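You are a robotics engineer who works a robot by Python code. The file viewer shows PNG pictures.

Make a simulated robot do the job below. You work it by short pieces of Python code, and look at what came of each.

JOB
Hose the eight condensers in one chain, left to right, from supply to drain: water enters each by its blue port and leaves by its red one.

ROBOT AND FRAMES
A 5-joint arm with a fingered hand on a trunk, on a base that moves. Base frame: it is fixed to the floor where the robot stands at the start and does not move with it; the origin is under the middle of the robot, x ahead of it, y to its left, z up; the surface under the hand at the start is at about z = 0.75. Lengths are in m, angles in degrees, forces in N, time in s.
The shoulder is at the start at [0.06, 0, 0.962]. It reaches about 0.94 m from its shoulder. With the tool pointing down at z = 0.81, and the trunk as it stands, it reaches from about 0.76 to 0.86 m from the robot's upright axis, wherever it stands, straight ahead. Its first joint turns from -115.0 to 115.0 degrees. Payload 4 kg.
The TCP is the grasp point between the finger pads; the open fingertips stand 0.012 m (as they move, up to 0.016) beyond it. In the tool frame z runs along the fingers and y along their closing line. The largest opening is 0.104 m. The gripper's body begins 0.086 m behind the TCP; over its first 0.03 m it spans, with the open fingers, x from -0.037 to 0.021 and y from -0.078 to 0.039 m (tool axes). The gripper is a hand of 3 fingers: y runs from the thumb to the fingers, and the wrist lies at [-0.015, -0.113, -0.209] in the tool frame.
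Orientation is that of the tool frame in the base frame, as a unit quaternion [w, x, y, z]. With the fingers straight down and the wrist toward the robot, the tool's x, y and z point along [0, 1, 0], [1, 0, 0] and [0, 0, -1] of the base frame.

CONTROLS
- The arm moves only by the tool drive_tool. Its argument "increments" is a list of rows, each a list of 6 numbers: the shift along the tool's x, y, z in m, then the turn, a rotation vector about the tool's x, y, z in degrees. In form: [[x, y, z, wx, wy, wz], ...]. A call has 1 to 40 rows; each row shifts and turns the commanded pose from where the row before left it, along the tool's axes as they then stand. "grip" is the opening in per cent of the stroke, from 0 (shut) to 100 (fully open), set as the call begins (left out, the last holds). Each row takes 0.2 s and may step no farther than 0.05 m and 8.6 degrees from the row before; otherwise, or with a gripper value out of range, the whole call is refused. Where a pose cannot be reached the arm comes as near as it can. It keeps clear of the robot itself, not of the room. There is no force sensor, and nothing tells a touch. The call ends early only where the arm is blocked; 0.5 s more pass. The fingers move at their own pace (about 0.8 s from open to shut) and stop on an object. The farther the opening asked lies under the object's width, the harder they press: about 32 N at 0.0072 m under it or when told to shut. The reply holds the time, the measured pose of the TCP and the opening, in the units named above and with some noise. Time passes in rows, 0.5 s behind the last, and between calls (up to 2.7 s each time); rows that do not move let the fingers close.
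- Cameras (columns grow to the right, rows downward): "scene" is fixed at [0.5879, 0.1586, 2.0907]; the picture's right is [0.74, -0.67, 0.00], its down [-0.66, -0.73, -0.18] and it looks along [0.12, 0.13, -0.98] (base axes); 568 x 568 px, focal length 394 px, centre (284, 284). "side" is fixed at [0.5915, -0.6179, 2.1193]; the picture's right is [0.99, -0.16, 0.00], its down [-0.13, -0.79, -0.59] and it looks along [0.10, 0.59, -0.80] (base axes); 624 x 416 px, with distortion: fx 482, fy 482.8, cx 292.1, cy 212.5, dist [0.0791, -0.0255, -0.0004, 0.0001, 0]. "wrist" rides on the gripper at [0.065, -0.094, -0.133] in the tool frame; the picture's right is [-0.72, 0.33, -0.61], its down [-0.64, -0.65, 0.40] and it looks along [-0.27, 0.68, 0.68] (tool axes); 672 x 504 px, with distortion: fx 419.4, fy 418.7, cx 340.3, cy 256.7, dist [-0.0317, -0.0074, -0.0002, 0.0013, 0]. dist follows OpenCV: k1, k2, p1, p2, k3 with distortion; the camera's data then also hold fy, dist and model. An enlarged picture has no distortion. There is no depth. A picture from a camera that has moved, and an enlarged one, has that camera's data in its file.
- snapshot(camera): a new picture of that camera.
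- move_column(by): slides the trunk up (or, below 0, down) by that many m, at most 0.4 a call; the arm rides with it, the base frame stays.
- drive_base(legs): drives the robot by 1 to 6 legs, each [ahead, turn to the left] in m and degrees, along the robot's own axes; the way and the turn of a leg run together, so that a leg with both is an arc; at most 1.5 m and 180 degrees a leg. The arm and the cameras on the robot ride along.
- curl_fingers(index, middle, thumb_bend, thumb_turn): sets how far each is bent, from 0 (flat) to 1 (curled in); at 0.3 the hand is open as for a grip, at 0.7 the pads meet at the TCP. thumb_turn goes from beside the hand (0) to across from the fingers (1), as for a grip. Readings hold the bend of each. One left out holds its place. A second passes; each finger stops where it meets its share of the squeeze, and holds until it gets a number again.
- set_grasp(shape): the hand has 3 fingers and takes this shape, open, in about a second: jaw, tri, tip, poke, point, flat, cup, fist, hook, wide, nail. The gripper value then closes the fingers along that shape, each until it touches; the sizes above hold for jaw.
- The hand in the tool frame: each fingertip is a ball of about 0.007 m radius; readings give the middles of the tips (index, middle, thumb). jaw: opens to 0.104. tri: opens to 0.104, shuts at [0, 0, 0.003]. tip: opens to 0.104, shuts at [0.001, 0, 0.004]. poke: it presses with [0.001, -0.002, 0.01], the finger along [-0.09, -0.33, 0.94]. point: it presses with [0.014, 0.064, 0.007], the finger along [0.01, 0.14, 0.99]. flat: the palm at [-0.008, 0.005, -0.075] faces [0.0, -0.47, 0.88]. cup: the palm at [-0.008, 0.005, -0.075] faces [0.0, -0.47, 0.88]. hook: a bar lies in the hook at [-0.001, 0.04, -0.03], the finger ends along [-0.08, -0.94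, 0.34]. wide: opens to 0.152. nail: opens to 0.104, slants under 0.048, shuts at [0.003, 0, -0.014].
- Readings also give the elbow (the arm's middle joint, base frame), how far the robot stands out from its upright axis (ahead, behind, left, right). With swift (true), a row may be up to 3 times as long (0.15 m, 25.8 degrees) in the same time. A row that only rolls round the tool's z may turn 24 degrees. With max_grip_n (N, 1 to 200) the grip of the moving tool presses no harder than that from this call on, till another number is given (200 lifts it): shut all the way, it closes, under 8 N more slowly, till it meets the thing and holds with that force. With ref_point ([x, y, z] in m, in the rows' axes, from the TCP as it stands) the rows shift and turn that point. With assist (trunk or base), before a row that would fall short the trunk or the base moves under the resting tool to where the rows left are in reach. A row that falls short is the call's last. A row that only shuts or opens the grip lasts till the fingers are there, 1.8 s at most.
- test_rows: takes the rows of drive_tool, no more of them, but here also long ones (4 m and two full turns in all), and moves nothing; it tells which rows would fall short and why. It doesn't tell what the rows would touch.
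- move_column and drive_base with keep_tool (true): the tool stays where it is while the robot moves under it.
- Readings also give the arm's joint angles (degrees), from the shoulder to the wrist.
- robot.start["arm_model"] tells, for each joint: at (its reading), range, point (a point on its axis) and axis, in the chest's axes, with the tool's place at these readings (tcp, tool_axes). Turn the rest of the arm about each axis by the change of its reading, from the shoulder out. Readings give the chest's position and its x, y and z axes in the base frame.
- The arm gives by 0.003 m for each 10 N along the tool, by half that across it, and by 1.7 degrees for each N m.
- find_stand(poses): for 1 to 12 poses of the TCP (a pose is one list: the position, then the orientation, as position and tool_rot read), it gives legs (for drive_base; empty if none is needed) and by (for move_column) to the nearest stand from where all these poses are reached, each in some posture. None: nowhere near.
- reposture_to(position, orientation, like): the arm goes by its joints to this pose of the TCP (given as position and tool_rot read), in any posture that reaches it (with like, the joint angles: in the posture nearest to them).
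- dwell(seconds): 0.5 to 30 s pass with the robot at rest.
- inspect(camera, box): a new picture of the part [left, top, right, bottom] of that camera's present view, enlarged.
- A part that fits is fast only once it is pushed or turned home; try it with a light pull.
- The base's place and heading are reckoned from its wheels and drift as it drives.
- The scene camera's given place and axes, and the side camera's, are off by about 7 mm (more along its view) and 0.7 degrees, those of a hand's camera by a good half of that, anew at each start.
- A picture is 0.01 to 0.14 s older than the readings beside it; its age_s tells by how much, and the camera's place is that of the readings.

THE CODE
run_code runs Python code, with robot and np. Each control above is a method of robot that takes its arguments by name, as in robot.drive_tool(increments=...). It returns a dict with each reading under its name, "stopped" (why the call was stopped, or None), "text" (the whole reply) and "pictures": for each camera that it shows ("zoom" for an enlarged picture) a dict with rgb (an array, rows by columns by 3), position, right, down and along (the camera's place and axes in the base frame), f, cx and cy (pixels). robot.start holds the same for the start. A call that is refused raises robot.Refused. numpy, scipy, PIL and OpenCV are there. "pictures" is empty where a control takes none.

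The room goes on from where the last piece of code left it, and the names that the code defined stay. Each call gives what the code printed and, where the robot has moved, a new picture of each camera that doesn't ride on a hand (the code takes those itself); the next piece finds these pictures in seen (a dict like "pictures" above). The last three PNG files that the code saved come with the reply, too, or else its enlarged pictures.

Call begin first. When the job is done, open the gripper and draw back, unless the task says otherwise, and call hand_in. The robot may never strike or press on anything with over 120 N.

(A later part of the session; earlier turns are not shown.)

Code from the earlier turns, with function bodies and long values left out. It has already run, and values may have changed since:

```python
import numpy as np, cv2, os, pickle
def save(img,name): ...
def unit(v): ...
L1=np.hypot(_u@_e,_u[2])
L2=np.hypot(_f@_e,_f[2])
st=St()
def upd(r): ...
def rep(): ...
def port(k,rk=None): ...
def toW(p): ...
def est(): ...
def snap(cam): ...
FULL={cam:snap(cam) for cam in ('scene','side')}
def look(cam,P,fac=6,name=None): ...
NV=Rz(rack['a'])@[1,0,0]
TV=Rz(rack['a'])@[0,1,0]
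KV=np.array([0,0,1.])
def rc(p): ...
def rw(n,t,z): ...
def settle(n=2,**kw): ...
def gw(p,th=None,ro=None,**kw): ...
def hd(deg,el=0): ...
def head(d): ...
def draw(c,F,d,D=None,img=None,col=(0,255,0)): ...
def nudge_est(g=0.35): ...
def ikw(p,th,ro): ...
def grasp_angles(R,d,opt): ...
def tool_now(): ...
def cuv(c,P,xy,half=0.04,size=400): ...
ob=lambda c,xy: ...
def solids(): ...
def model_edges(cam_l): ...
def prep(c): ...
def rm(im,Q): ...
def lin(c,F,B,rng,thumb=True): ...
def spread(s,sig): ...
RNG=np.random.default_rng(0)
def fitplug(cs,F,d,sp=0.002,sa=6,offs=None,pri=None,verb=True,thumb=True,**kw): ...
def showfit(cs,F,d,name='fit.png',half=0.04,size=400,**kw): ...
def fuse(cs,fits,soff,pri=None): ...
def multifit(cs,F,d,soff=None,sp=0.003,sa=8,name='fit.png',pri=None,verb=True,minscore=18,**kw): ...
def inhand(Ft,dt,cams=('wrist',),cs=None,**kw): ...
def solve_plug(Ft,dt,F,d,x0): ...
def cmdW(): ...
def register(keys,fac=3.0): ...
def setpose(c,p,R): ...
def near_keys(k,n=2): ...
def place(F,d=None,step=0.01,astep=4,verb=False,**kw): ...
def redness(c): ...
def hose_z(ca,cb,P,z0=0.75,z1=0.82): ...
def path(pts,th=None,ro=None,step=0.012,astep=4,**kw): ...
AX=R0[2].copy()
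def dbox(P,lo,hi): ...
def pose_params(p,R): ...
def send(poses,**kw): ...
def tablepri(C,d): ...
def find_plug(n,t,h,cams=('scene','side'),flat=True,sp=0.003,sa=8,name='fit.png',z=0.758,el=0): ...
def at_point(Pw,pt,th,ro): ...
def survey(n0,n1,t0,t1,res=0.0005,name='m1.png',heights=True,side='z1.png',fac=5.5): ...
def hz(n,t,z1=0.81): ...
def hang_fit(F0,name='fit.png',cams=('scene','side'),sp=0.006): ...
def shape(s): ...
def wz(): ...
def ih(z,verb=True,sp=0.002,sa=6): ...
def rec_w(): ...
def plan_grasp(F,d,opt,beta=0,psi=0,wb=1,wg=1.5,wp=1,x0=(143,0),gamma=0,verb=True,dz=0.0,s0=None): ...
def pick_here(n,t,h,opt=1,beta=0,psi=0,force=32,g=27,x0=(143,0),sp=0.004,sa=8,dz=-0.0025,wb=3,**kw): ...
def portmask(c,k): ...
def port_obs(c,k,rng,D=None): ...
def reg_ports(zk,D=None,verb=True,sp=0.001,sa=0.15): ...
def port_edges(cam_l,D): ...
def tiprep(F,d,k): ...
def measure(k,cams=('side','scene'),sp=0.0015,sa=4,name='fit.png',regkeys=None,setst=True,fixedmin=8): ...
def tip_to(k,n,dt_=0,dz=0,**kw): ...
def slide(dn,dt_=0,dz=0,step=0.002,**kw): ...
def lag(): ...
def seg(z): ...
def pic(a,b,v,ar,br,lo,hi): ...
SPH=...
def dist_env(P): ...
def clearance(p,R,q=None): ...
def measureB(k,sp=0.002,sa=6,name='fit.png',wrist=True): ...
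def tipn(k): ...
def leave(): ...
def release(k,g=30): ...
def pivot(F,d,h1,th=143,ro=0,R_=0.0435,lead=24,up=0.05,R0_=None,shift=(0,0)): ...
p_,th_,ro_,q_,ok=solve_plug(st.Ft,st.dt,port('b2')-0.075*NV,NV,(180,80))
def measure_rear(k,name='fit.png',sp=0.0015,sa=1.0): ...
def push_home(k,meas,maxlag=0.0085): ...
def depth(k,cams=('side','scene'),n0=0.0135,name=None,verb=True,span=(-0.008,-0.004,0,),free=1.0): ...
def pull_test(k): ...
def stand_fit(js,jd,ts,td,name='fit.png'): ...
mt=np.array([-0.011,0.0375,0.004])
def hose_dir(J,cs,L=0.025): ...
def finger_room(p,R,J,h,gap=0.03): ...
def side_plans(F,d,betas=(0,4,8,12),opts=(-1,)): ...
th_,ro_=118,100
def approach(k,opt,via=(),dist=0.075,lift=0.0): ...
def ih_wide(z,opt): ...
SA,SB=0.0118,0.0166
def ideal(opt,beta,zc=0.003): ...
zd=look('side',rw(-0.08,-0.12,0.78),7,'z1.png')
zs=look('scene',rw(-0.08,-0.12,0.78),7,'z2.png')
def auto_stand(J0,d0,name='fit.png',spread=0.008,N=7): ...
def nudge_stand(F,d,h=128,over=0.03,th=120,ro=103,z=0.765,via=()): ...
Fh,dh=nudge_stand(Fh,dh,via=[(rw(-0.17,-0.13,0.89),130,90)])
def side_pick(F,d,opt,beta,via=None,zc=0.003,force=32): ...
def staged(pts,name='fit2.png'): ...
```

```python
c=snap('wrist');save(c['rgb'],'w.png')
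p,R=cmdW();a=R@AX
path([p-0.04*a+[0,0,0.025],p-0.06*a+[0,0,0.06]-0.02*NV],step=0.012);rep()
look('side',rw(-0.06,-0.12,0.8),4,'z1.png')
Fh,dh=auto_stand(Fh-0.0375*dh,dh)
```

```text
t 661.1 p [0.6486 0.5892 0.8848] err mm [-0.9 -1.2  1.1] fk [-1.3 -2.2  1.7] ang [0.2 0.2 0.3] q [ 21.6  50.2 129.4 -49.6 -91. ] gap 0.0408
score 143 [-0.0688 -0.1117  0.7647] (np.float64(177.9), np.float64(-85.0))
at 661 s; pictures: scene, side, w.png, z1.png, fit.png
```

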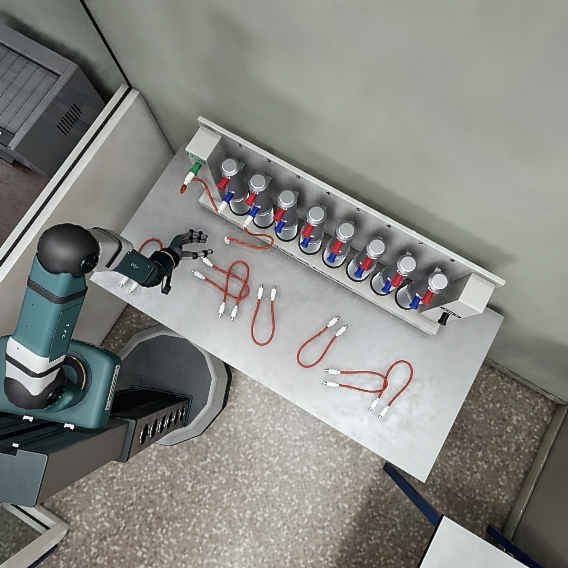

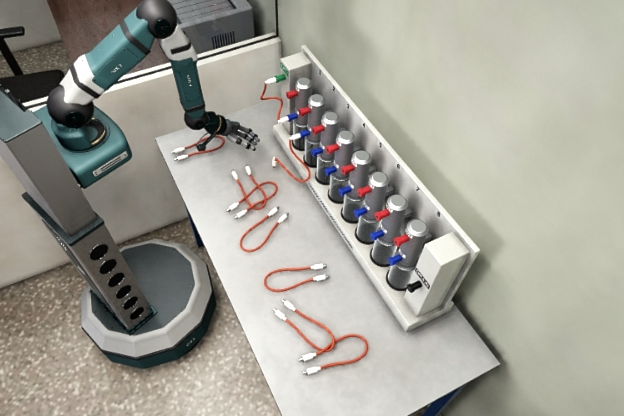

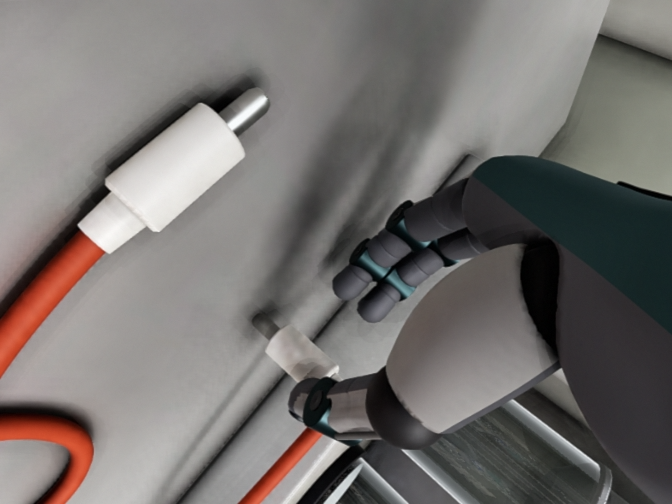

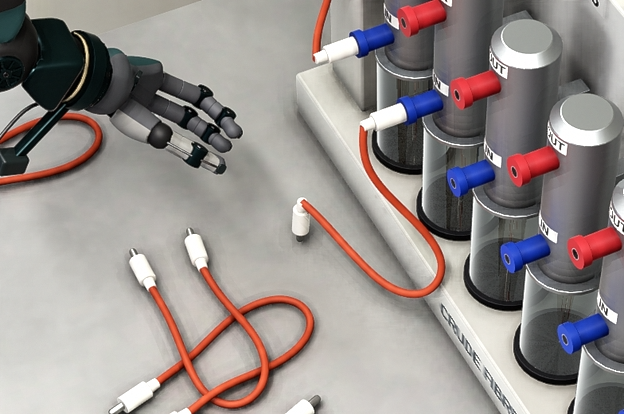

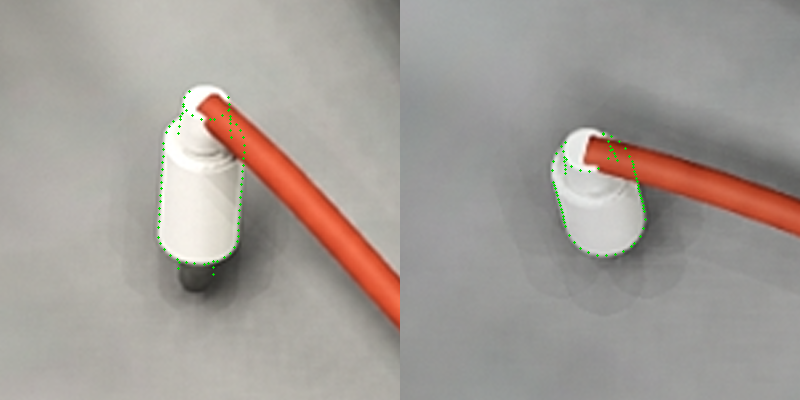

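```python
SC=0.016
def idealC(): return np.array([-0.0025,0.0005,0.0035+SC]),np.array([0,0,1.])
sh=toW(st.c+st.Rc@[0.06,0,0]);print('shoulder',rc(sh),L1,L2,'cams',rc(FULL['scene']['position']),rc(FULL['side']['position']))
c0=st.c.copy()
for dz in (0,-0.1,-0.15,-0.2,-0.25,-0.3):
    st.c=c0+[0,0,dz]
    for F,d,x0 in ((Fh,dh,(143,0)),(port('r1'),NV,(53,0)),(port('r1')-0.06*NV,NV,(53,0))):
        p_,th_,ro_,q_,ok=solve_plug(*idealC(),F,d,x0);print(dz,round(th_),round(ro_),q_[[0,1,3,5]].round(),ok,clearance(p_,ikw(p_,th_,ro_)[0],q_))
st.c=c0
print(SPH);print(st.r['text'])
```

```text
shoulder [-0.6303 -0.0473  1.2136] 0.34136616667544095 0.356626260281892 cams [-0.3138 -0.4891  2.0916] [-0.5434 -1.2291  2.1164]
0 148 -1 [ 28.  64.  97. -13.] True (0.0414, 'hand[-2, -14, -132]', 'b1')
0 53 10 [  26.   72.  103. -121.] False (0.0375, 'hand[-8, -30, -14]', 'r1')
0 54 11 [  27.   70.  114. -131.] False (0.0789, 'hand[-6, -32, -14]', 'b1')
-0.1 148 -1 [ 28.  50. 104.  -6.] True (0.0414, 'hand[-2, -14, -132]', 'b1')
-0.1 53 10 [  26.   55.  114. -116.] False (0.0375, 'hand[-8, -30, -14]', 'r1')
-0.1 54 11 [  27.   53.  125. -124.] False (0.0789, 'hand[-6, -32, -14]', 'b1')
-0.15 148 -1 [ 28.  43. 106.  -1.] True (0.0414, 'hand[-2, -14, -132]', 'b1')
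-0.15 53 10 [  26.   47.  118. -111.] True (0.0375, 'hand[-8, -30, -14]', 'r1')
-0.15 54 11 [  27.   44.  129. -119.] False (0.0789, 'hand[-6, -32, -14]', 'b1')
-0.2 148 -1 [ 28.  36. 107.   4.] True (0.0414, 'hand[-2, -14, -132]', 'b1')
-0.2 53 10 [  26.   39.  120. -106.] True (0.0375, 'hand[-8, -30, -14]', 'r1')
-0.2 54 11 [  27.   35.  132. -113.] True (0.0789, 'hand[-6, -32, -14]', 'b1')
-0.25 148 -1 [ 28.  30. 107.  11.] True (0.0414, 'hand[-2, -14, -132]', 'b1')
-0.25 53 10 [ 26.  31. 122. -99.] True (0.0375, 'hand[-8, -30, -14]', 'r1')
-0.25 54 11 [  27.   26.  133. -105.] True (0.0789, 'hand[-6, -32, -14]', 'b1')
-0.3 148 -1 [ 28.  25. 105.  17.] True (0.0414, 'hand[-2, -14, -132]', 'b1')
-0.3 53 10 [ 26.  24. 122. -92.] True (0.0375, 'hand[-8, -30, -14]', 'r1')
-0.3 54 11 [ 27.  17. 133. -97.] True (0.0789, 'hand[-6, -32, -14]', 'b1')
[('wrist', array([-0.0148, -0.1134, -0.2093]), 0.039), ('thumbbase', array([ 0.004 , -0.0355, -0.0671]), 0.014), ('thumb0', array([ 0.002 , -0.0348, -0.0827]), 0.014)]
clock: 661.1
position: [0.6486, 0.5892, 0.8848]
tool_rot: [0.439, 0.009, 0.867, -0.233]
finger_gap: 0.0408
shape: jaw
bend: [0.54, 0.54, 0.55, 1.0]
fingertips: [[0.0065, 0.0278, 0.004], [-0.0118, 0.0282, 0.0041], [-0.0002, -0.0292, 0.0033]]
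joint angles: [21.6, 50.2, 0.0, 129.4, 0.0, -49.6, -91.0]
elbow: [0.4345, 0.5652, 1.4031]
joints allow a turn about the tool's z of: [10.0, -10.0]
trunk travel left (down, up): [-0.725, 0.265]
robot x, y, heading: [0.1136, 0.4509, 37.3]
stands out: [0.555, 0.286, 0.326, 0.326]
chest position: [0.1136, 0.4523, 1.2135]
chest axes: [[0.7958, 0.6055, -0.0001], [-0.6055, 0.7958, 0.0], [0.0001, 0.0, 1.0]]
at 661 s; pictures: none, as the robot has not moved
```

```python
path([(rw(-0.17,-0.06,0.95),140,-50),(rw(-0.15,-0.10,0.95),145,0)],step=0.025,astep=7);rep()
r=upd(robot.move_column(by=-0.24,keep_tool=True));print(r['stopped']);rep()
st.cp=st.p.copy();st.cR=st.R.copy();gw(rw(-0.14,-0.10,0.93),145,0,step=0.01);settle(1);nudge_est(0.5)
Fh,dh=auto_stand(Fh-0.0375*dh,dh)
c=snap('wrist');save(c['rgb'],'w.png')
```

```text
t 664.6 p [0.6358 0.5791 0.9502] err mm [-0.2 -0.2  0.3] fk [ 0.4 -0.8  1.5] ang [-0.3 -0.1 -0. ] q [ 28.3  32.2 126.5 -14.   -0.1] gap 0.0408
None
t 668.6 p [0.6364 0.5791 0.9516] err mm [ 0.4 -0.2  1.7] fk [ 1.1 -0.2  2. ] ang [-0.3 -0.1  0.1] q [ 28.4   2.3 118.1  24.3  -0.2] gap 0.0408
t 669.6 p [0.6461 0.5825 0.9289] err mm [ 0.6  0.2 -1. ] fk [0.6 0.1 0. ] ang [-0.2 -0.  -0.1] q [ 28.2   5.5 118.2  21.1   0. ] gap 0.0408
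score 144 [-0.0688 -0.1117  0.7647] (np.float64(175.7), np.float64(-85.1))
at 670 s; pictures: scene, side, fit.png, w.png
```

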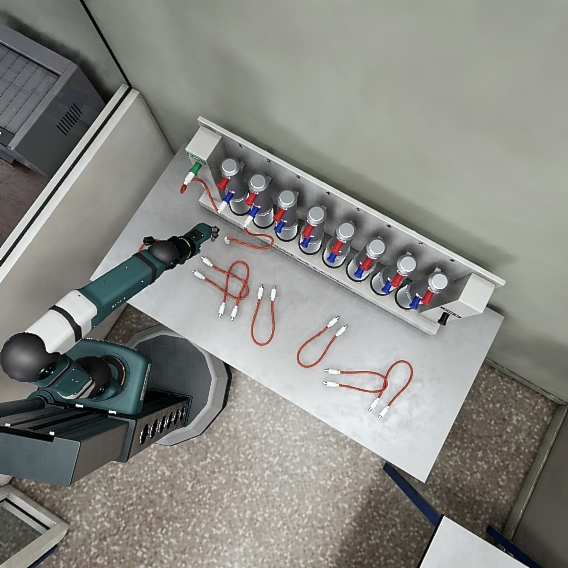

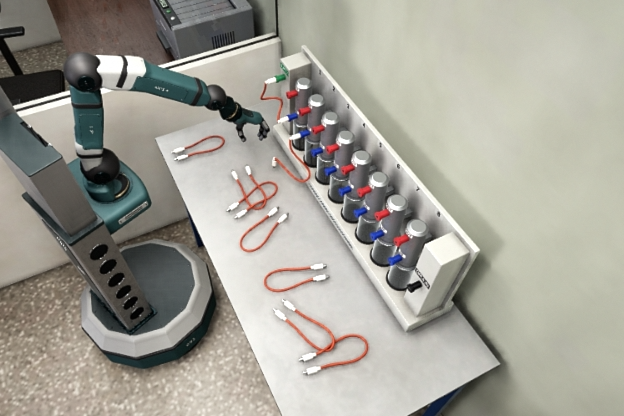

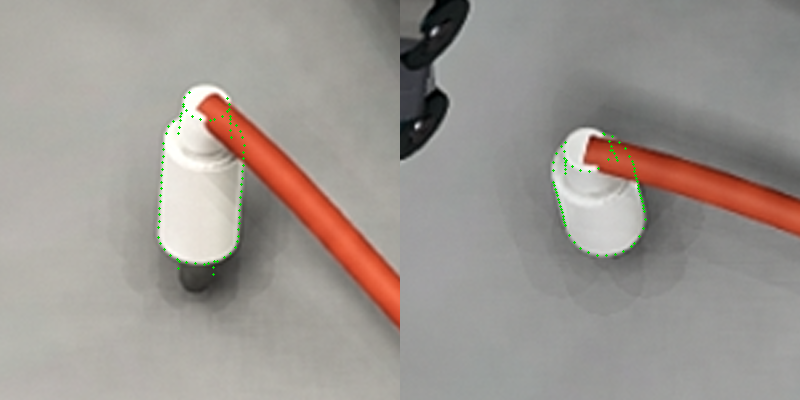

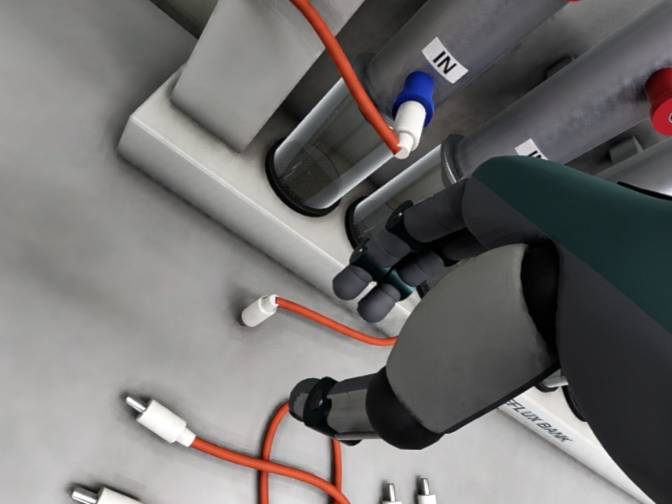

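```python
def ihC(z,verb=True,sp=0.002,sa=6):
    z['wmin']=75;p,R=z['tool'];F,d=fitplug([z],p+R@st.Ft,R@st.dt,sp,sa,verb=False);z['fit']=(F,d)
    Ft,dt=R.T@(F-p),R.T@d;C=Ft-SC*dt
    if verb: print('  t %.1f score %.0f C'%(z.get('t',0),st.score),(C*1e3).round(1),'tilt x %.1f y %.1f'%tuple(np.degrees(np.arcsin(dt[:2]))),'tips',(st.tips*1e3).round(1).tolist(),'gap',st.gap)
    return Ft,dt
def top_hover(F,d,via=()):
    gp,gth,gro,q_,ok=solve_plug(*idealC(),F,d,(143,0));print(round(gth),round(gro),q_.round(),ok,clearance(gp,ikw(gp,gth,gro)[0],q_))
    if not ok: raise ValueError('no grasp')
    pre=gp-0.045*d
    path(list(via)+[(pre-0.025*NV+0.02*KV,gth,gro),pre],step=0.015,astep=6,grip=40);settle(1);nudge_est(0.3)
    z=look('wrist',F-0.012*d,3.2);z['wmin']=75
    F1,d1=fitplug([z],F,d,0.002,4,thumb=False,verb=False);s1=st.score;showfit([z],F1,d1,'fit.png')
    v=unit(F-z['position']);e=F1-F;print('wrist score %.0f'%s1,'diff',(np.array([e@NV,e@TV,e[2]])*1e3).round(1),'depth %.1f'%(e@v*1e3),head(d1))
    if s1<35 or np.linalg.norm(e)>0.005: raise ValueError('check')
    e=e-v*e[2]/v[2]   # keep the height, slide along the view
    return F+e,d
Fg,dg=top_hover(Fh,dh);print(rc(Fg))
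st.Ft,st.dt=idealC();gp,gth,gro,q_,ok=solve_plug(st.Ft,st.dt,Fg,dg,(143,0))
gw(gp-0.012*dg,gth,gro,step=0.007,verb=False);settle(1,grip=27);gw(gp,step=0.005)
z0=rec_w();Ft,dt=ihC(z0);showfit([z0]+[look(c,Fg-0.012*dg,7) for c in ('side','scene')],*z0['fit'],'fit2.png')
```

```text
148 0 [ 28.  31.   0. 108.   0.   9.  -0.] True (0.0419, 'hand[-2, -14, -132]', 'b1')
wrist score 101 diff [ 0.3 -0.5  0.6] depth -0.2 (np.float64(178.0), np.float64(-85.1))
[-0.0683 -0.1124  0.7647]
t 676.3 p [0.7173 0.5932 0.7839] err mm [-1.1 -1.  -0.2] fk [-0.5  0.4 -0.2] ang [ 0.2  0.  -0. ] q [ 28.1  31.4 107.3   9.4  -0.3] gap 0.0261
  t 676.3 score 69 C [-2.4  1.7  3.4] tilt x -0.2 y -0.7 tips [[5.8, 20.4, 4.5], [-11.2, 21.2, 4.4], [0.1, -22.0, 2.9]] gap 0.0261
at 676 s; pictures: scene, side, fit.png, fit2.png
```

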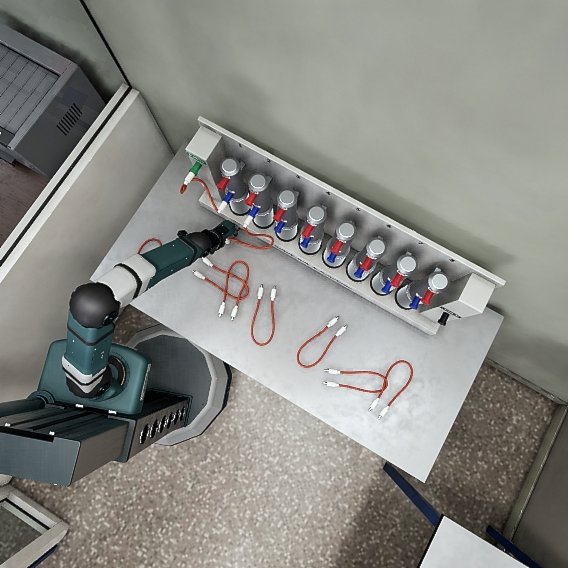

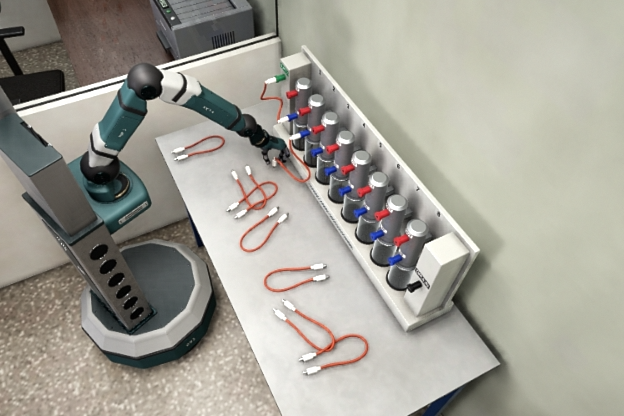

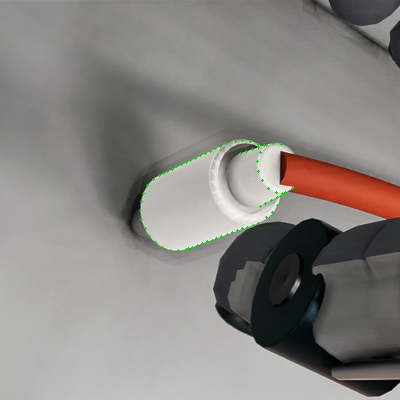

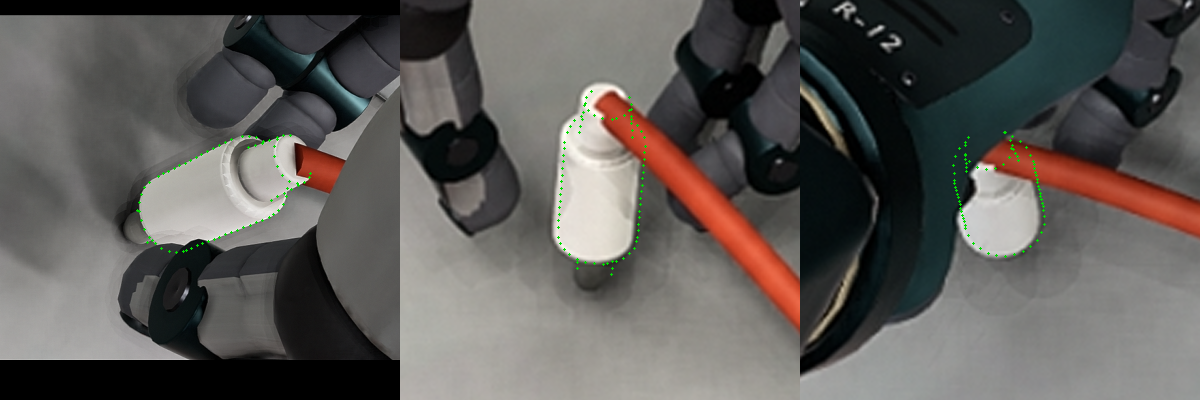

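```python
Z=[]
def chk():
    z=rec_w();st.Ft,st.dt=ihC(z);Z.append(z)
settle(3,grip=0,max_grip_n=12);chk()
gw(toW(st.cp)+[0,0,0.02],step=0.008,verb=False);chk()
settle(3,grip=0,max_grip_n=22);chk()
settle(10);chk()
save(np.hstack([showfit([z],*z['fit'],None,size=350) for z in Z]),'fit.png');print(st.r['bend'])
look('side',toW(st.cp),7,'z1.png')
```

```text
t 677.9 score 56 C [-2.7  1.   3.6] tilt x -0.0 y -1.7 tips [[5.5, 10.4, 3.8], [-11.3, 11.5, 4.3], [-0.1, -12.1, 2.4]] gap 0.0067
  t 679.0 score 50 C [-2.5  0.7  3.1] tilt x 1.6 y -0.5 tips [[7.7, 10.2, 3.9], [-11.3, 11.5, 4.3], [-0.1, -12.1, 2.4]] gap 0.0074
  t 679.7 score 45 C [-2.7  1.7  3.1] tilt x 3.0 y -2.5 tips [[6.6, 8.8, 2.6], [-11.3, 11.5, 4.3], [-0.1, -10.1, 2.3]] gap 0.008
  t 681.8 score 36 C [-3.7  1.6  3.3] tilt x 2.0 y -1.8 tips [[6.9, 7.5, 3.3], [-11.3, 11.5, 4.3], [2.1, -11.7, 3.8]] gap 0.0068
[0.7, 0.67, 0.67, 1.0]
at 682 s; pictures: scene, side, fit.png, z1.png
```

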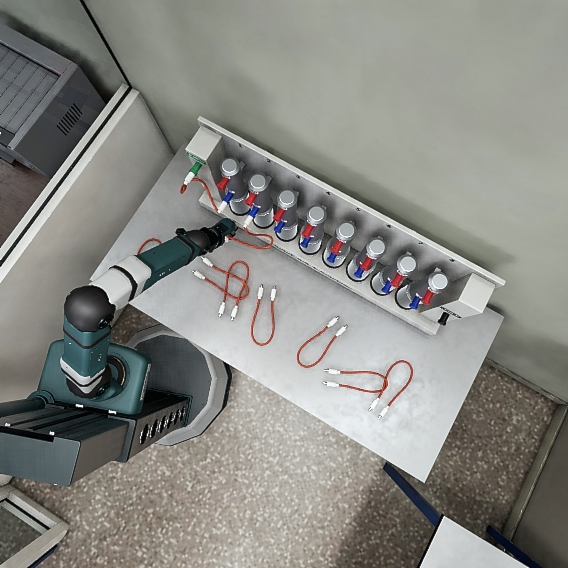

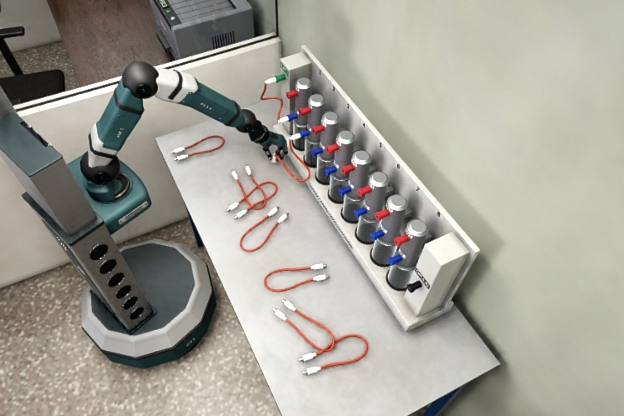

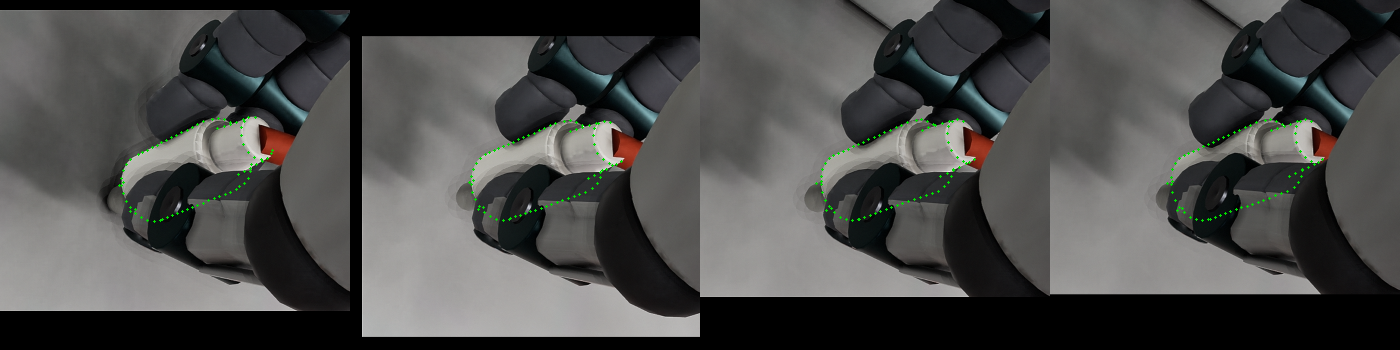

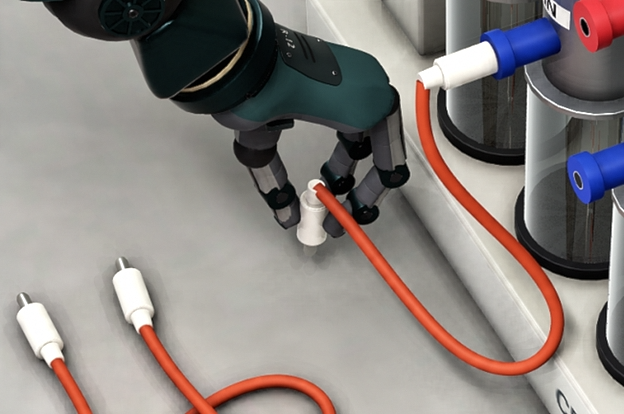

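```python
gw(gp+[0,0,0.0005],step=0.007,verb=False);settle(2,grip=20,max_grip_n=200)
Z=[];chk()
settle(3,grip=6);chk()
gw(toW(st.cp)+[0,0,0.015],step=0.008,verb=False);chk()
settle(15);chk()
settle(25);chk()
save(np.hstack([showfit([z],*z['fit'],None,size=300) for z in Z]),'fit.png');print(st.r['bend'])
look('side',toW(st.cp),12,'z1.png')
```

```text
t 683.9 score 59 C [-3.9 -0.1  3.9] tilt x -1.1 y 0.8 tips [[7.0, 18.1, 3.1], [-10.4, 18.4, 4.1], [0.0, -19.4, 3.2]] gap 0.0203
  t 685.4 score 5 C [-4.8 -1.5  4.6] tilt x -0.1 y -4.7 tips [[5.5, 10.0, 4.4], [-11.5, 10.1, 3.3], [0.3, -10.3, 2.4]] gap 0.0053
  t 686.3 score 5 C [-5.  -1.7  4.8] tilt x -3.6 y -7.0 tips [[5.5, 10.0, 4.4], [-10.3, 9.9, 4.2], [-0.7, -11.5, 3.6]] gap 0.0068
  t 689.4 score 5 C [-4.6 -2.   5.1] tilt x -1.0 y -9.6 tips [[5.5, 10.0, 4.4], [-10.3, 9.9, 4.2], [-0.7, -11.5, 3.6]] gap 0.0068
  t 694.5 score 5 C [-4.5 -2.2  4.9] tilt x -1.0 y -9.8 tips [[5.5, 10.0, 4.4], [-10.3, 9.9, 4.2], [-0.7, -11.5, 3.6]] gap 0.0068
[0.68, 0.68, 0.67, 1.0]
at 695 s; pictures: scene, side, fit.png, z1.png
```

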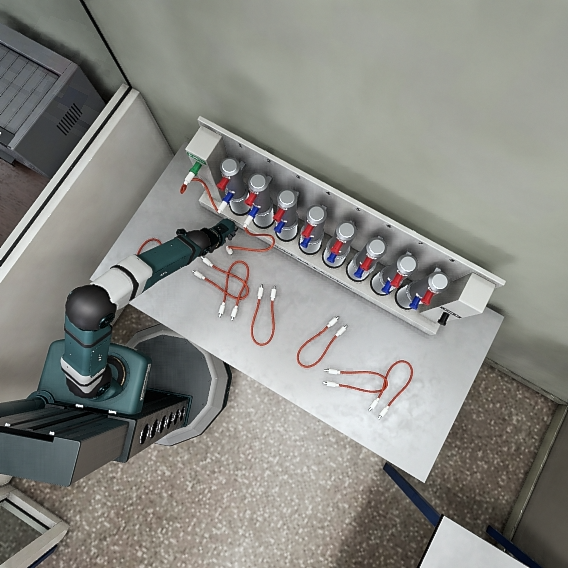

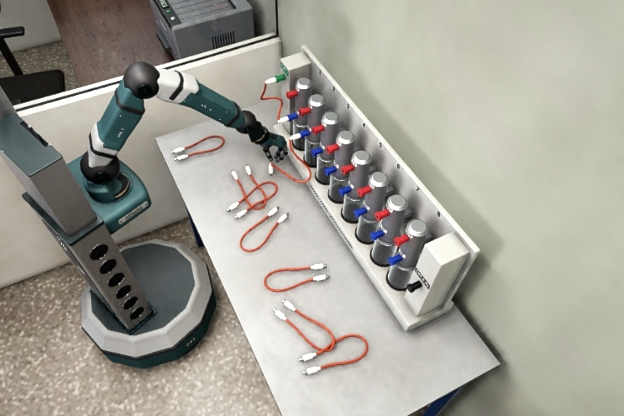

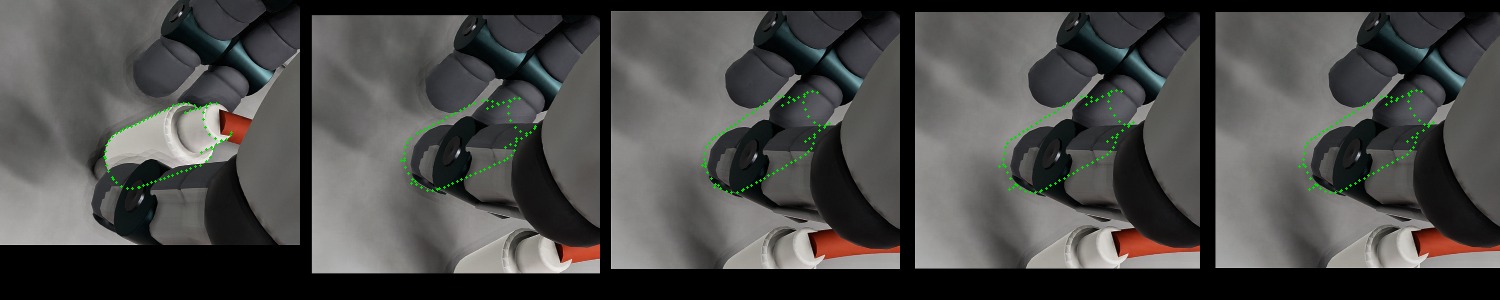

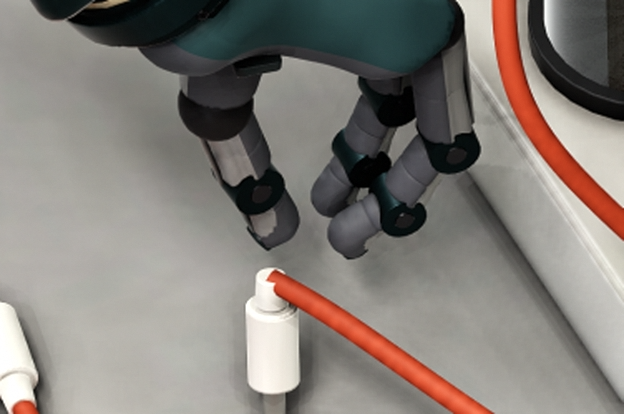

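```python
gw(toW(st.cp)+[0,0,0.05]+0.02*TV,step=0.012,verb=False);settle(1,max_grip_n=20)
def curl(**kw):
    r=upd(robot.curl_fingers(**kw));print('   curl',kw,r['bend'],(st.tips*1e3).round(1).tolist(),'gap',st.gap,r['stopped']);return r
curl(index=0.6,middle=0.6,thumb_bend=0.6)
curl(index=0.66,middle=0.69,thumb_bend=0.66)
curl(index=0.66,middle=0.72,thumb_bend=0.72)
curl(index=0.55,middle=0.55,thumb_bend=0.55);print(st.r['text'])
gw(toW(st.cp)+0.06*TV+[0,0,0.03],step=0.02,verb=False)
zs=look('side',Fh-0.02*NV,7);zd=look('scene',Fh-0.02*NV,7);save(np.hstack([cv2.resize(zs['rgb'],(624,416)),cv2.resize(zd['rgb'],(416,416))]),'z1.png');print(zs['rgb'].shape,zd['rgb'].shape)
Fh,dh=auto_stand(rw(-0.095,-0.118,0.802),-KV,spread=0.015,N=12)
```

```text
Traceback (most recent call last):
  File "code106", line 1, in <module>
    gw(toW(st.cp)+[0,0,0.05]+0.02*TV,step=0.012,verb=False);settle(1,max_grip_n=20)
    ~~^^^^^^^^^^^^^^^^^^^^^^^^^^^^^^^^^^^^^^^^^^^^^^^^^^^^^
  File "code16", line 24, in gw
    def gw(p,th=None,ro=None,**kw): return goto(toO(p),th,ro,**kw)
                                           ~~~~^^^^^^^^^^^^^^^^^^^
  File "code6", line 37, in goto
    ok=send(plan(st.cp,st.cth,st.cro,p,th,ro,step,astep),**kw)
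  File "code35", line 42, in send
    if worst[0]<st.margin and worst[0]<c0-0.0005: raise ValueError(f'too close {worst}')
                                                  ^^^^^^^^^^^^^^^^^^^^^^^^^^^^^^^^^^^^^^
ValueError: too close (-0.001, 'hand[-6, 22, -104]', 'b1')
at 695 s; pictures: none, as the robot has not moved
```

```python
p=toW(st.cp);path([p+[0,0,0.012]+0.015*TV,p+[0,0,0.03]+0.04*TV-0.02*NV,p+[0,0,0.06]+0.08*TV-0.06*NV],step=0.012);settle(1,max_grip_n=20)
def curl(**kw):
    r=upd(robot.curl_fingers(**kw));print('   curl',kw,r['bend'],(st.tips*1e3).round(1).tolist(),'gap',st.gap,r['stopped']);return r
curl(index=0.6,middle=0.6,thumb_bend=0.6)
curl(index=0.66,middle=0.69,thumb_bend=0.66)
curl(index=0.66,middle=0.72,thumb_bend=0.72)
curl(index=0.55,middle=0.55,thumb_bend=0.55);print(st.r['text'])
zs=look('side',Fh-0.02*NV,7);zd=look('scene',Fh-0.02*NV,7);save(np.hstack([cv2.resize(zs['rgb'],(624,416)),cv2.resize(zd['rgb'],(416,416))]),'z1.png');print(zs['rgb'].shape,zd['rgb'].shape)
Fh,dh=auto_stand(rw(-0.095,-0.118,0.802),-KV,spread=0.015,N=12)
```

```text
curl {'index': 0.6, 'middle': 0.6, 'thumb_bend': 0.6} [0.6, 0.6, 0.61, 1.0] [[6.5, 20.2, 3.5], [-10.9, 19.6, 3.5], [-0.3, -21.1, 3.4]] gap 0.0264 None
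   curl {'index': 0.66, 'middle': 0.69, 'thumb_bend': 0.66} [0.66, 0.69, 0.66, 1.0] [[6.4, 11.9, 4.3], [-11.9, 8.0, 3.6], [0.4, -13.2, 3.0]] gap 0.0113 None
   curl {'index': 0.66, 'middle': 0.72, 'thumb_bend': 0.72} [0.66, 0.72, 0.72, 1.0] [[6.4, 11.9, 4.3], [-11.1, 2.5, 0.7], [1.3, -4.7, 1.9]] gap 0.003 None
   curl {'index': 0.55, 'middle': 0.55, 'thumb_bend': 0.55} [0.55, 0.55, 0.57, 1.0] [[6.5, 26.5, 4.3], [-11.4, 25.6, 3.9], [-2.3, -27.5, 2.7]] gap 0.0393 None
clock: 701.5
position: [0.638, 0.6523, 0.8598]
tool_rot: [-0.023, 0.588, 0.808, -0.038]
finger_gap: 0.0393
shape: fingers
bend: [0.55, 0.55, 0.57, 1.0]
fingertips: [[0.0065, 0.0265, 0.0043], [-0.0114, 0.0256, 0.0039], [-0.0023, -0.0275, 0.0027]]
joint angles: [20.0, 15.1, 0.0, 118.0, 0.0, 15.1, -0.8]
elbow: [0.2797, 0.5267, 1.2934]
trunk travel left (down, up): [-0.485, 0.505]
robot x, y, heading: [0.1136, 0.4509, 37.3]
stands out: [0.598, 0.286, 0.326, 0.326]
chest position: [0.1144, 0.4538, 0.9741]
chest axes: [[0.7958, 0.6055, 0.0], [-0.6055, 0.7958, 0.0], [0.0, 0.0, 1.0]]
(414, 624, 3) (568, 568, 3)
score 157 [-0.0958 -0.1401  0.7647] (np.float64(-118.7), np.float64(-74.7))
at 701 s; pictures: scene, side, z1.png, fit.png
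```

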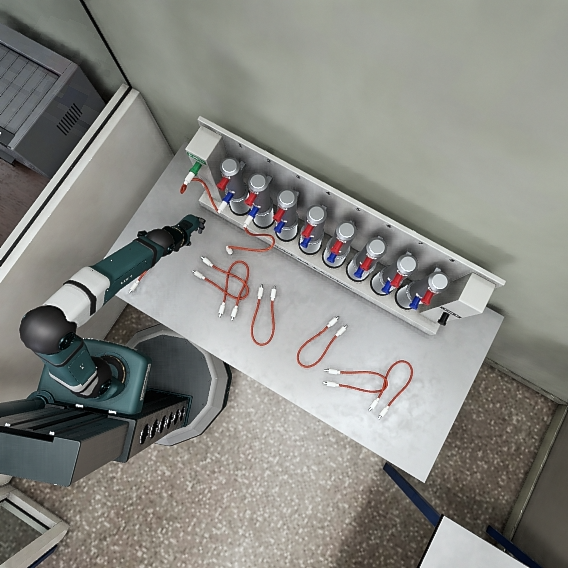

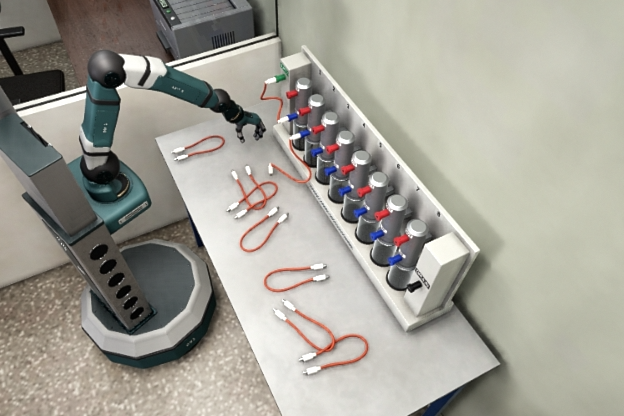

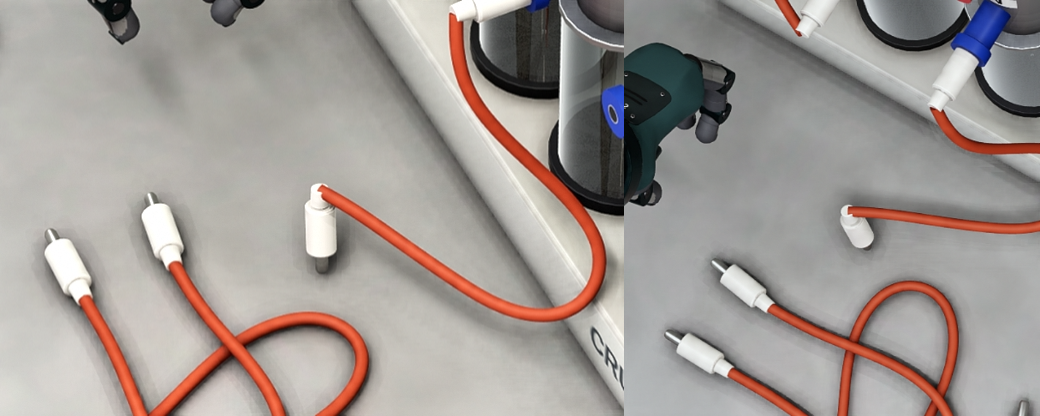

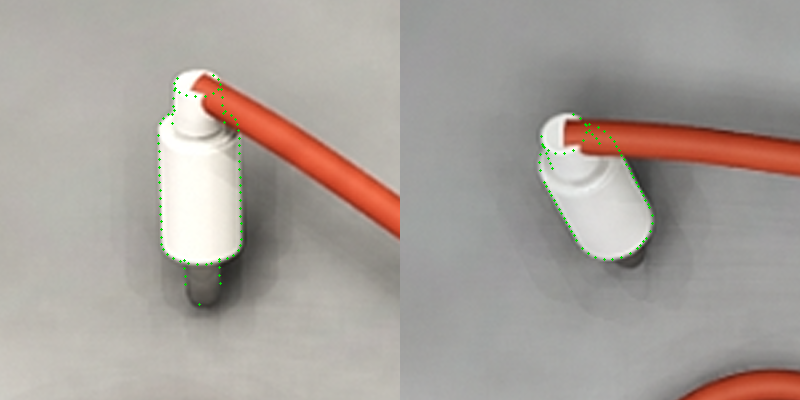

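```python
def idealC(): return np.array([-0.0003,0.0,0.0035+SC]),np.array([0,0,1.])
def top_down(F,d,via=()):
    Fg,dg=top_hover(F,d,via)
    st.Ft,st.dt=idealC();gp,gth,gro,q_,ok=solve_plug(st.Ft,st.dt,Fg,dg,(143,0));st.gp=gp
    gw(gp-0.012*dg,gth,gro,step=0.007,verb=False);settle(1,grip=27);gw(gp,step=0.005,verb=False)
    z0=rec_w();Ft,dt=ihC(z0);showfit([z0],*z0['fit'],'fit2.png');C=Ft-SC*dt
    if st.score<30 or abs(C[0])>0.003 or abs(C[1])>0.004: raise ValueError('off centre')
settle(1,grip=40,max_grip_n=18);shape('jaw');settle(2,grip=40)
top_down(Fh,dh)
Z=[]
curl(index=0.645,middle=0.67,thumb_bend=0.635);chk()
curl(index=0.67,middle=0.69,thumb_bend=0.74);chk()
gw(toW(st.cp)+[0,0,0.015],step=0.008,verb=False);chk()
settle(15);chk()
settle(25);chk()
save(np.hstack([showfit([z],*z['fit'],None,size=300) for z in Z]),'fit.png');print(st.r['bend'])
look('side',toW(st.cp),12,'z1.png')
```

```text
151 -24 [ 30.  30.   0. 109.   0.  12. -24.] True (0.0502, 'hand[6, -32, -14]', 'table')
wrist score 100 diff [ 0.8 -0.8  0.5] depth 0.2 (np.float64(-118.4), np.float64(-75.0))
  t 708.9 score 68 C [-0.6 -0.1  3.7] tilt x 0.2 y 0.3 tips [[6.0, 21.2, 3.9], [-11.0, 21.5, 4.4], [-0.1, -21.8, 3.7]] gap 0.0278
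   curl {'index': 0.645, 'middle': 0.67, 'thumb_bend': 0.635} [0.64, 0.67, 0.63, 1.0] [[5.3, 14.7, 3.3], [-11.7, 11.8, 4.1], [-0.2, -17.1, 3.2]] gap 0.0181 None
  t 709.7 score 66 C [-0.6  0.1  4.1] tilt x 0.3 y 0.3 tips [[5.3, 14.7, 3.3], [-11.7, 11.8, 4.1], [-0.2, -17.1, 3.2]] gap 0.0181
   curl {'index': 0.67, 'middle': 0.69, 'thumb_bend': 0.74} [0.6, 0.67, 0.71, 1.0] [[6.1, 17.4, 5.9], [-10.4, 10.2, 5.2], [1.4, -6.3, 2.6]] gap 0.0092 None
  t 710.8 score 61 C [1.1 6.1 4.7] tilt x -4.2 y -11.5 tips [[6.1, 17.4, 5.9], [-10.4, 10.2, 5.2], [1.4, -6.3, 2.6]] gap 0.0092
  t 711.7 score 57 C [1.4 7.1 4.8] tilt x -7.2 y -11.2 tips [[6.2, 18.5, 5.2], [-10.5, 4.0, 0.6], [2.9, -4.2, 3.4]] gap 0.0093
  t 715.0 score 55 C [1.5 7.  4.6] tilt x -7.1 y -11.0 tips [[6.2, 18.5, 5.2], [-10.5, 4.0, 0.6], [2.9, -4.2, 3.4]] gap 0.0093
  t 720.1 score 55 C [1.7 6.7 4.2] tilt x -7.2 y -10.8 tips [[6.2, 18.5, 5.2], [-10.5, 4.0, 0.6], [2.9, -4.2, 3.4]] gap 0.0093
[0.59, 0.71, 0.7, 1.0]
at 720 s; pictures: scene, side, fit2.png, fit.png, z1.png
```

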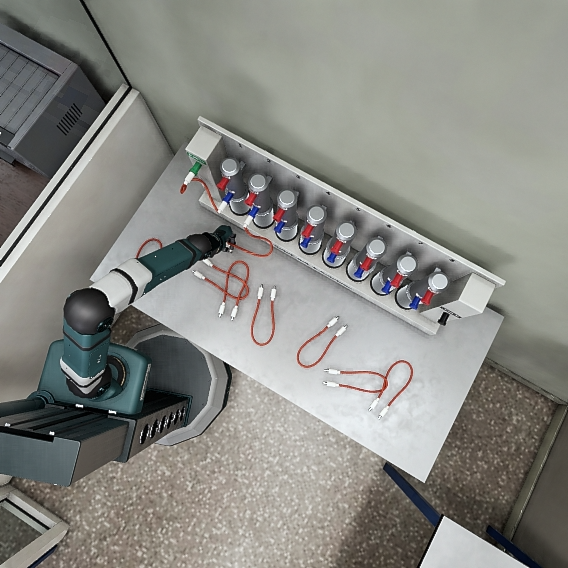

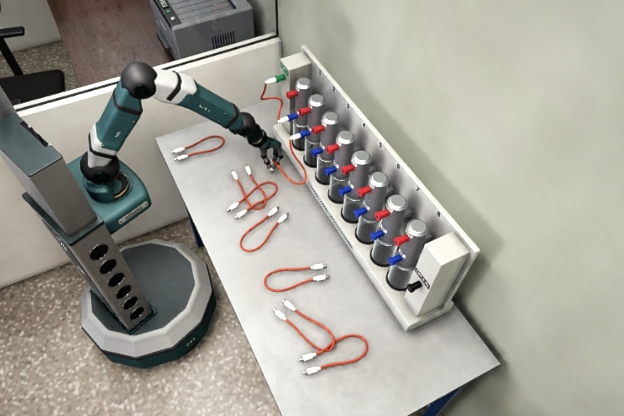

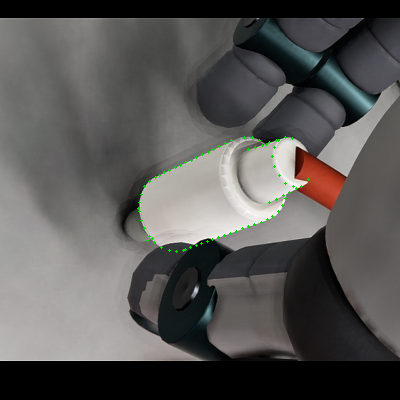

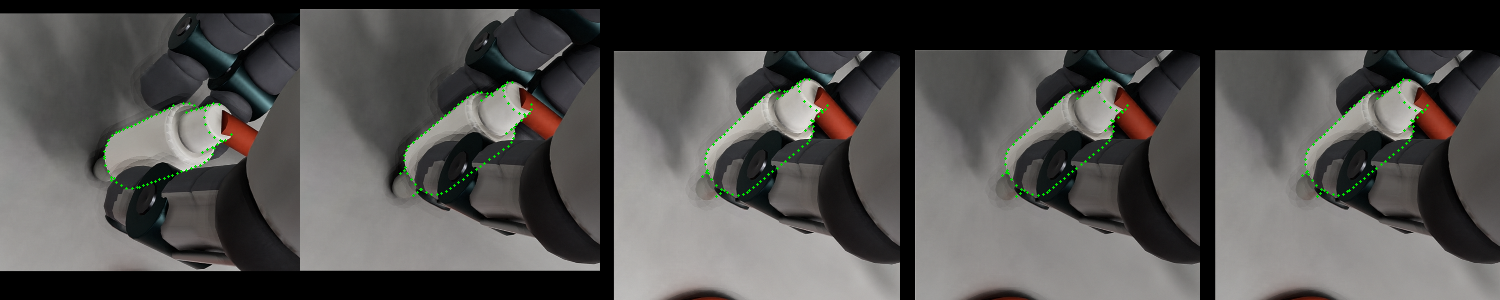

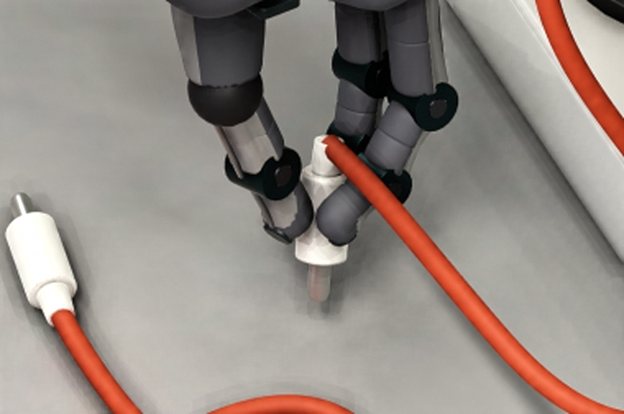

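```python
for n in (-0.075,-0.05,0.001):
    p_,th_,ro_,q_,ok=solve_plug(st.Ft,st.dt,port('r1')+n*NV,NV,(53,0));print(n,round(th_),round(ro_),q_[[0,1,3,5]].round(),ok,clearance(p_,ikw(p_,th_,ro_)[0],q_))
def stagedC(pts,name='fit2.png'):
    Z=[];d0=st.dt.copy()
    for w_ in pts:
        path([w_],step=0.02,astep=6);z=rec_w();st.Ft,st.dt=ihC(z);Z.append(z)
        if np.degrees(np.arccos(d0@st.dt))>12 or st.score<20: print('drifting');break
    save(np.hstack([showfit([z],*z['fit'],None,size=300) for z in Z]),name);st.Ftm=st.Ft.copy();return len(Z)==len(pts)
vias=[(rw(-0.11,-0.12,0.88),135,-10),(rw(-0.10,-0.11,0.96),100,0),(rw(-0.085,-0.10,1.03),70,0)]
for v in vias: R_,q_,ok=ikw(*v);print(q_[[0,1,3,5]].round(),ok,clearance(v[0],R_,q_))
stagedC(vias);look('side',toW(st.cp)-[0,0,0.04],4,'z1.png')
```

```text
-0.075 42 20 [  28.   37.  129. -124.] False (0.0772, 'hand[-6, -32, -14]', 'b1')
-0.05 42 20 [  28.   39.  124. -121.] False (0.06, 'hand[-6, -32, -14]', 'b1')
0.001 42 19 [  27.   43.  114. -114.] False (0.0343, 'hand[-2, -44, -46]', 'b1')
[ 29.  12. 123.  -0.] True (0.0374, 'hand[2, 42, -68]', 'b1')
[ 29.   7. 139. -46.] True (0.0856, 'hand[10, -18, -22]', 'b1')
[ 27.  16. 139. -85.] True (0.0795, 'hand[6, -32, -14]', 'b1')
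  t 721.6 score 49 C [1.7 6.8 4.1] tilt x -7.1 y -11.3 tips [[6.2, 18.5, 5.2], [-10.5, 4.0, 0.6], [2.9, -4.2, 3.4]] gap 0.0092
  t 723.8 score 58 C [1.5 7.1 4.3] tilt x -7.0 y -12.3 tips [[6.2, 18.5, 5.2], [-10.5, 4.0, 0.6], [2.9, -4.2, 3.4]] gap 0.0092
  t 725.3 score 49 C [1.5 7.2 4.5] tilt x -7.3 y -12.4 tips [[6.2, 18.5, 5.2], [-10.5, 4.0, 0.6], [3.0, -5.2, 2.3]] gap 0.0088
at 725 s; pictures: scene, side, fit2.png, z1.png
```

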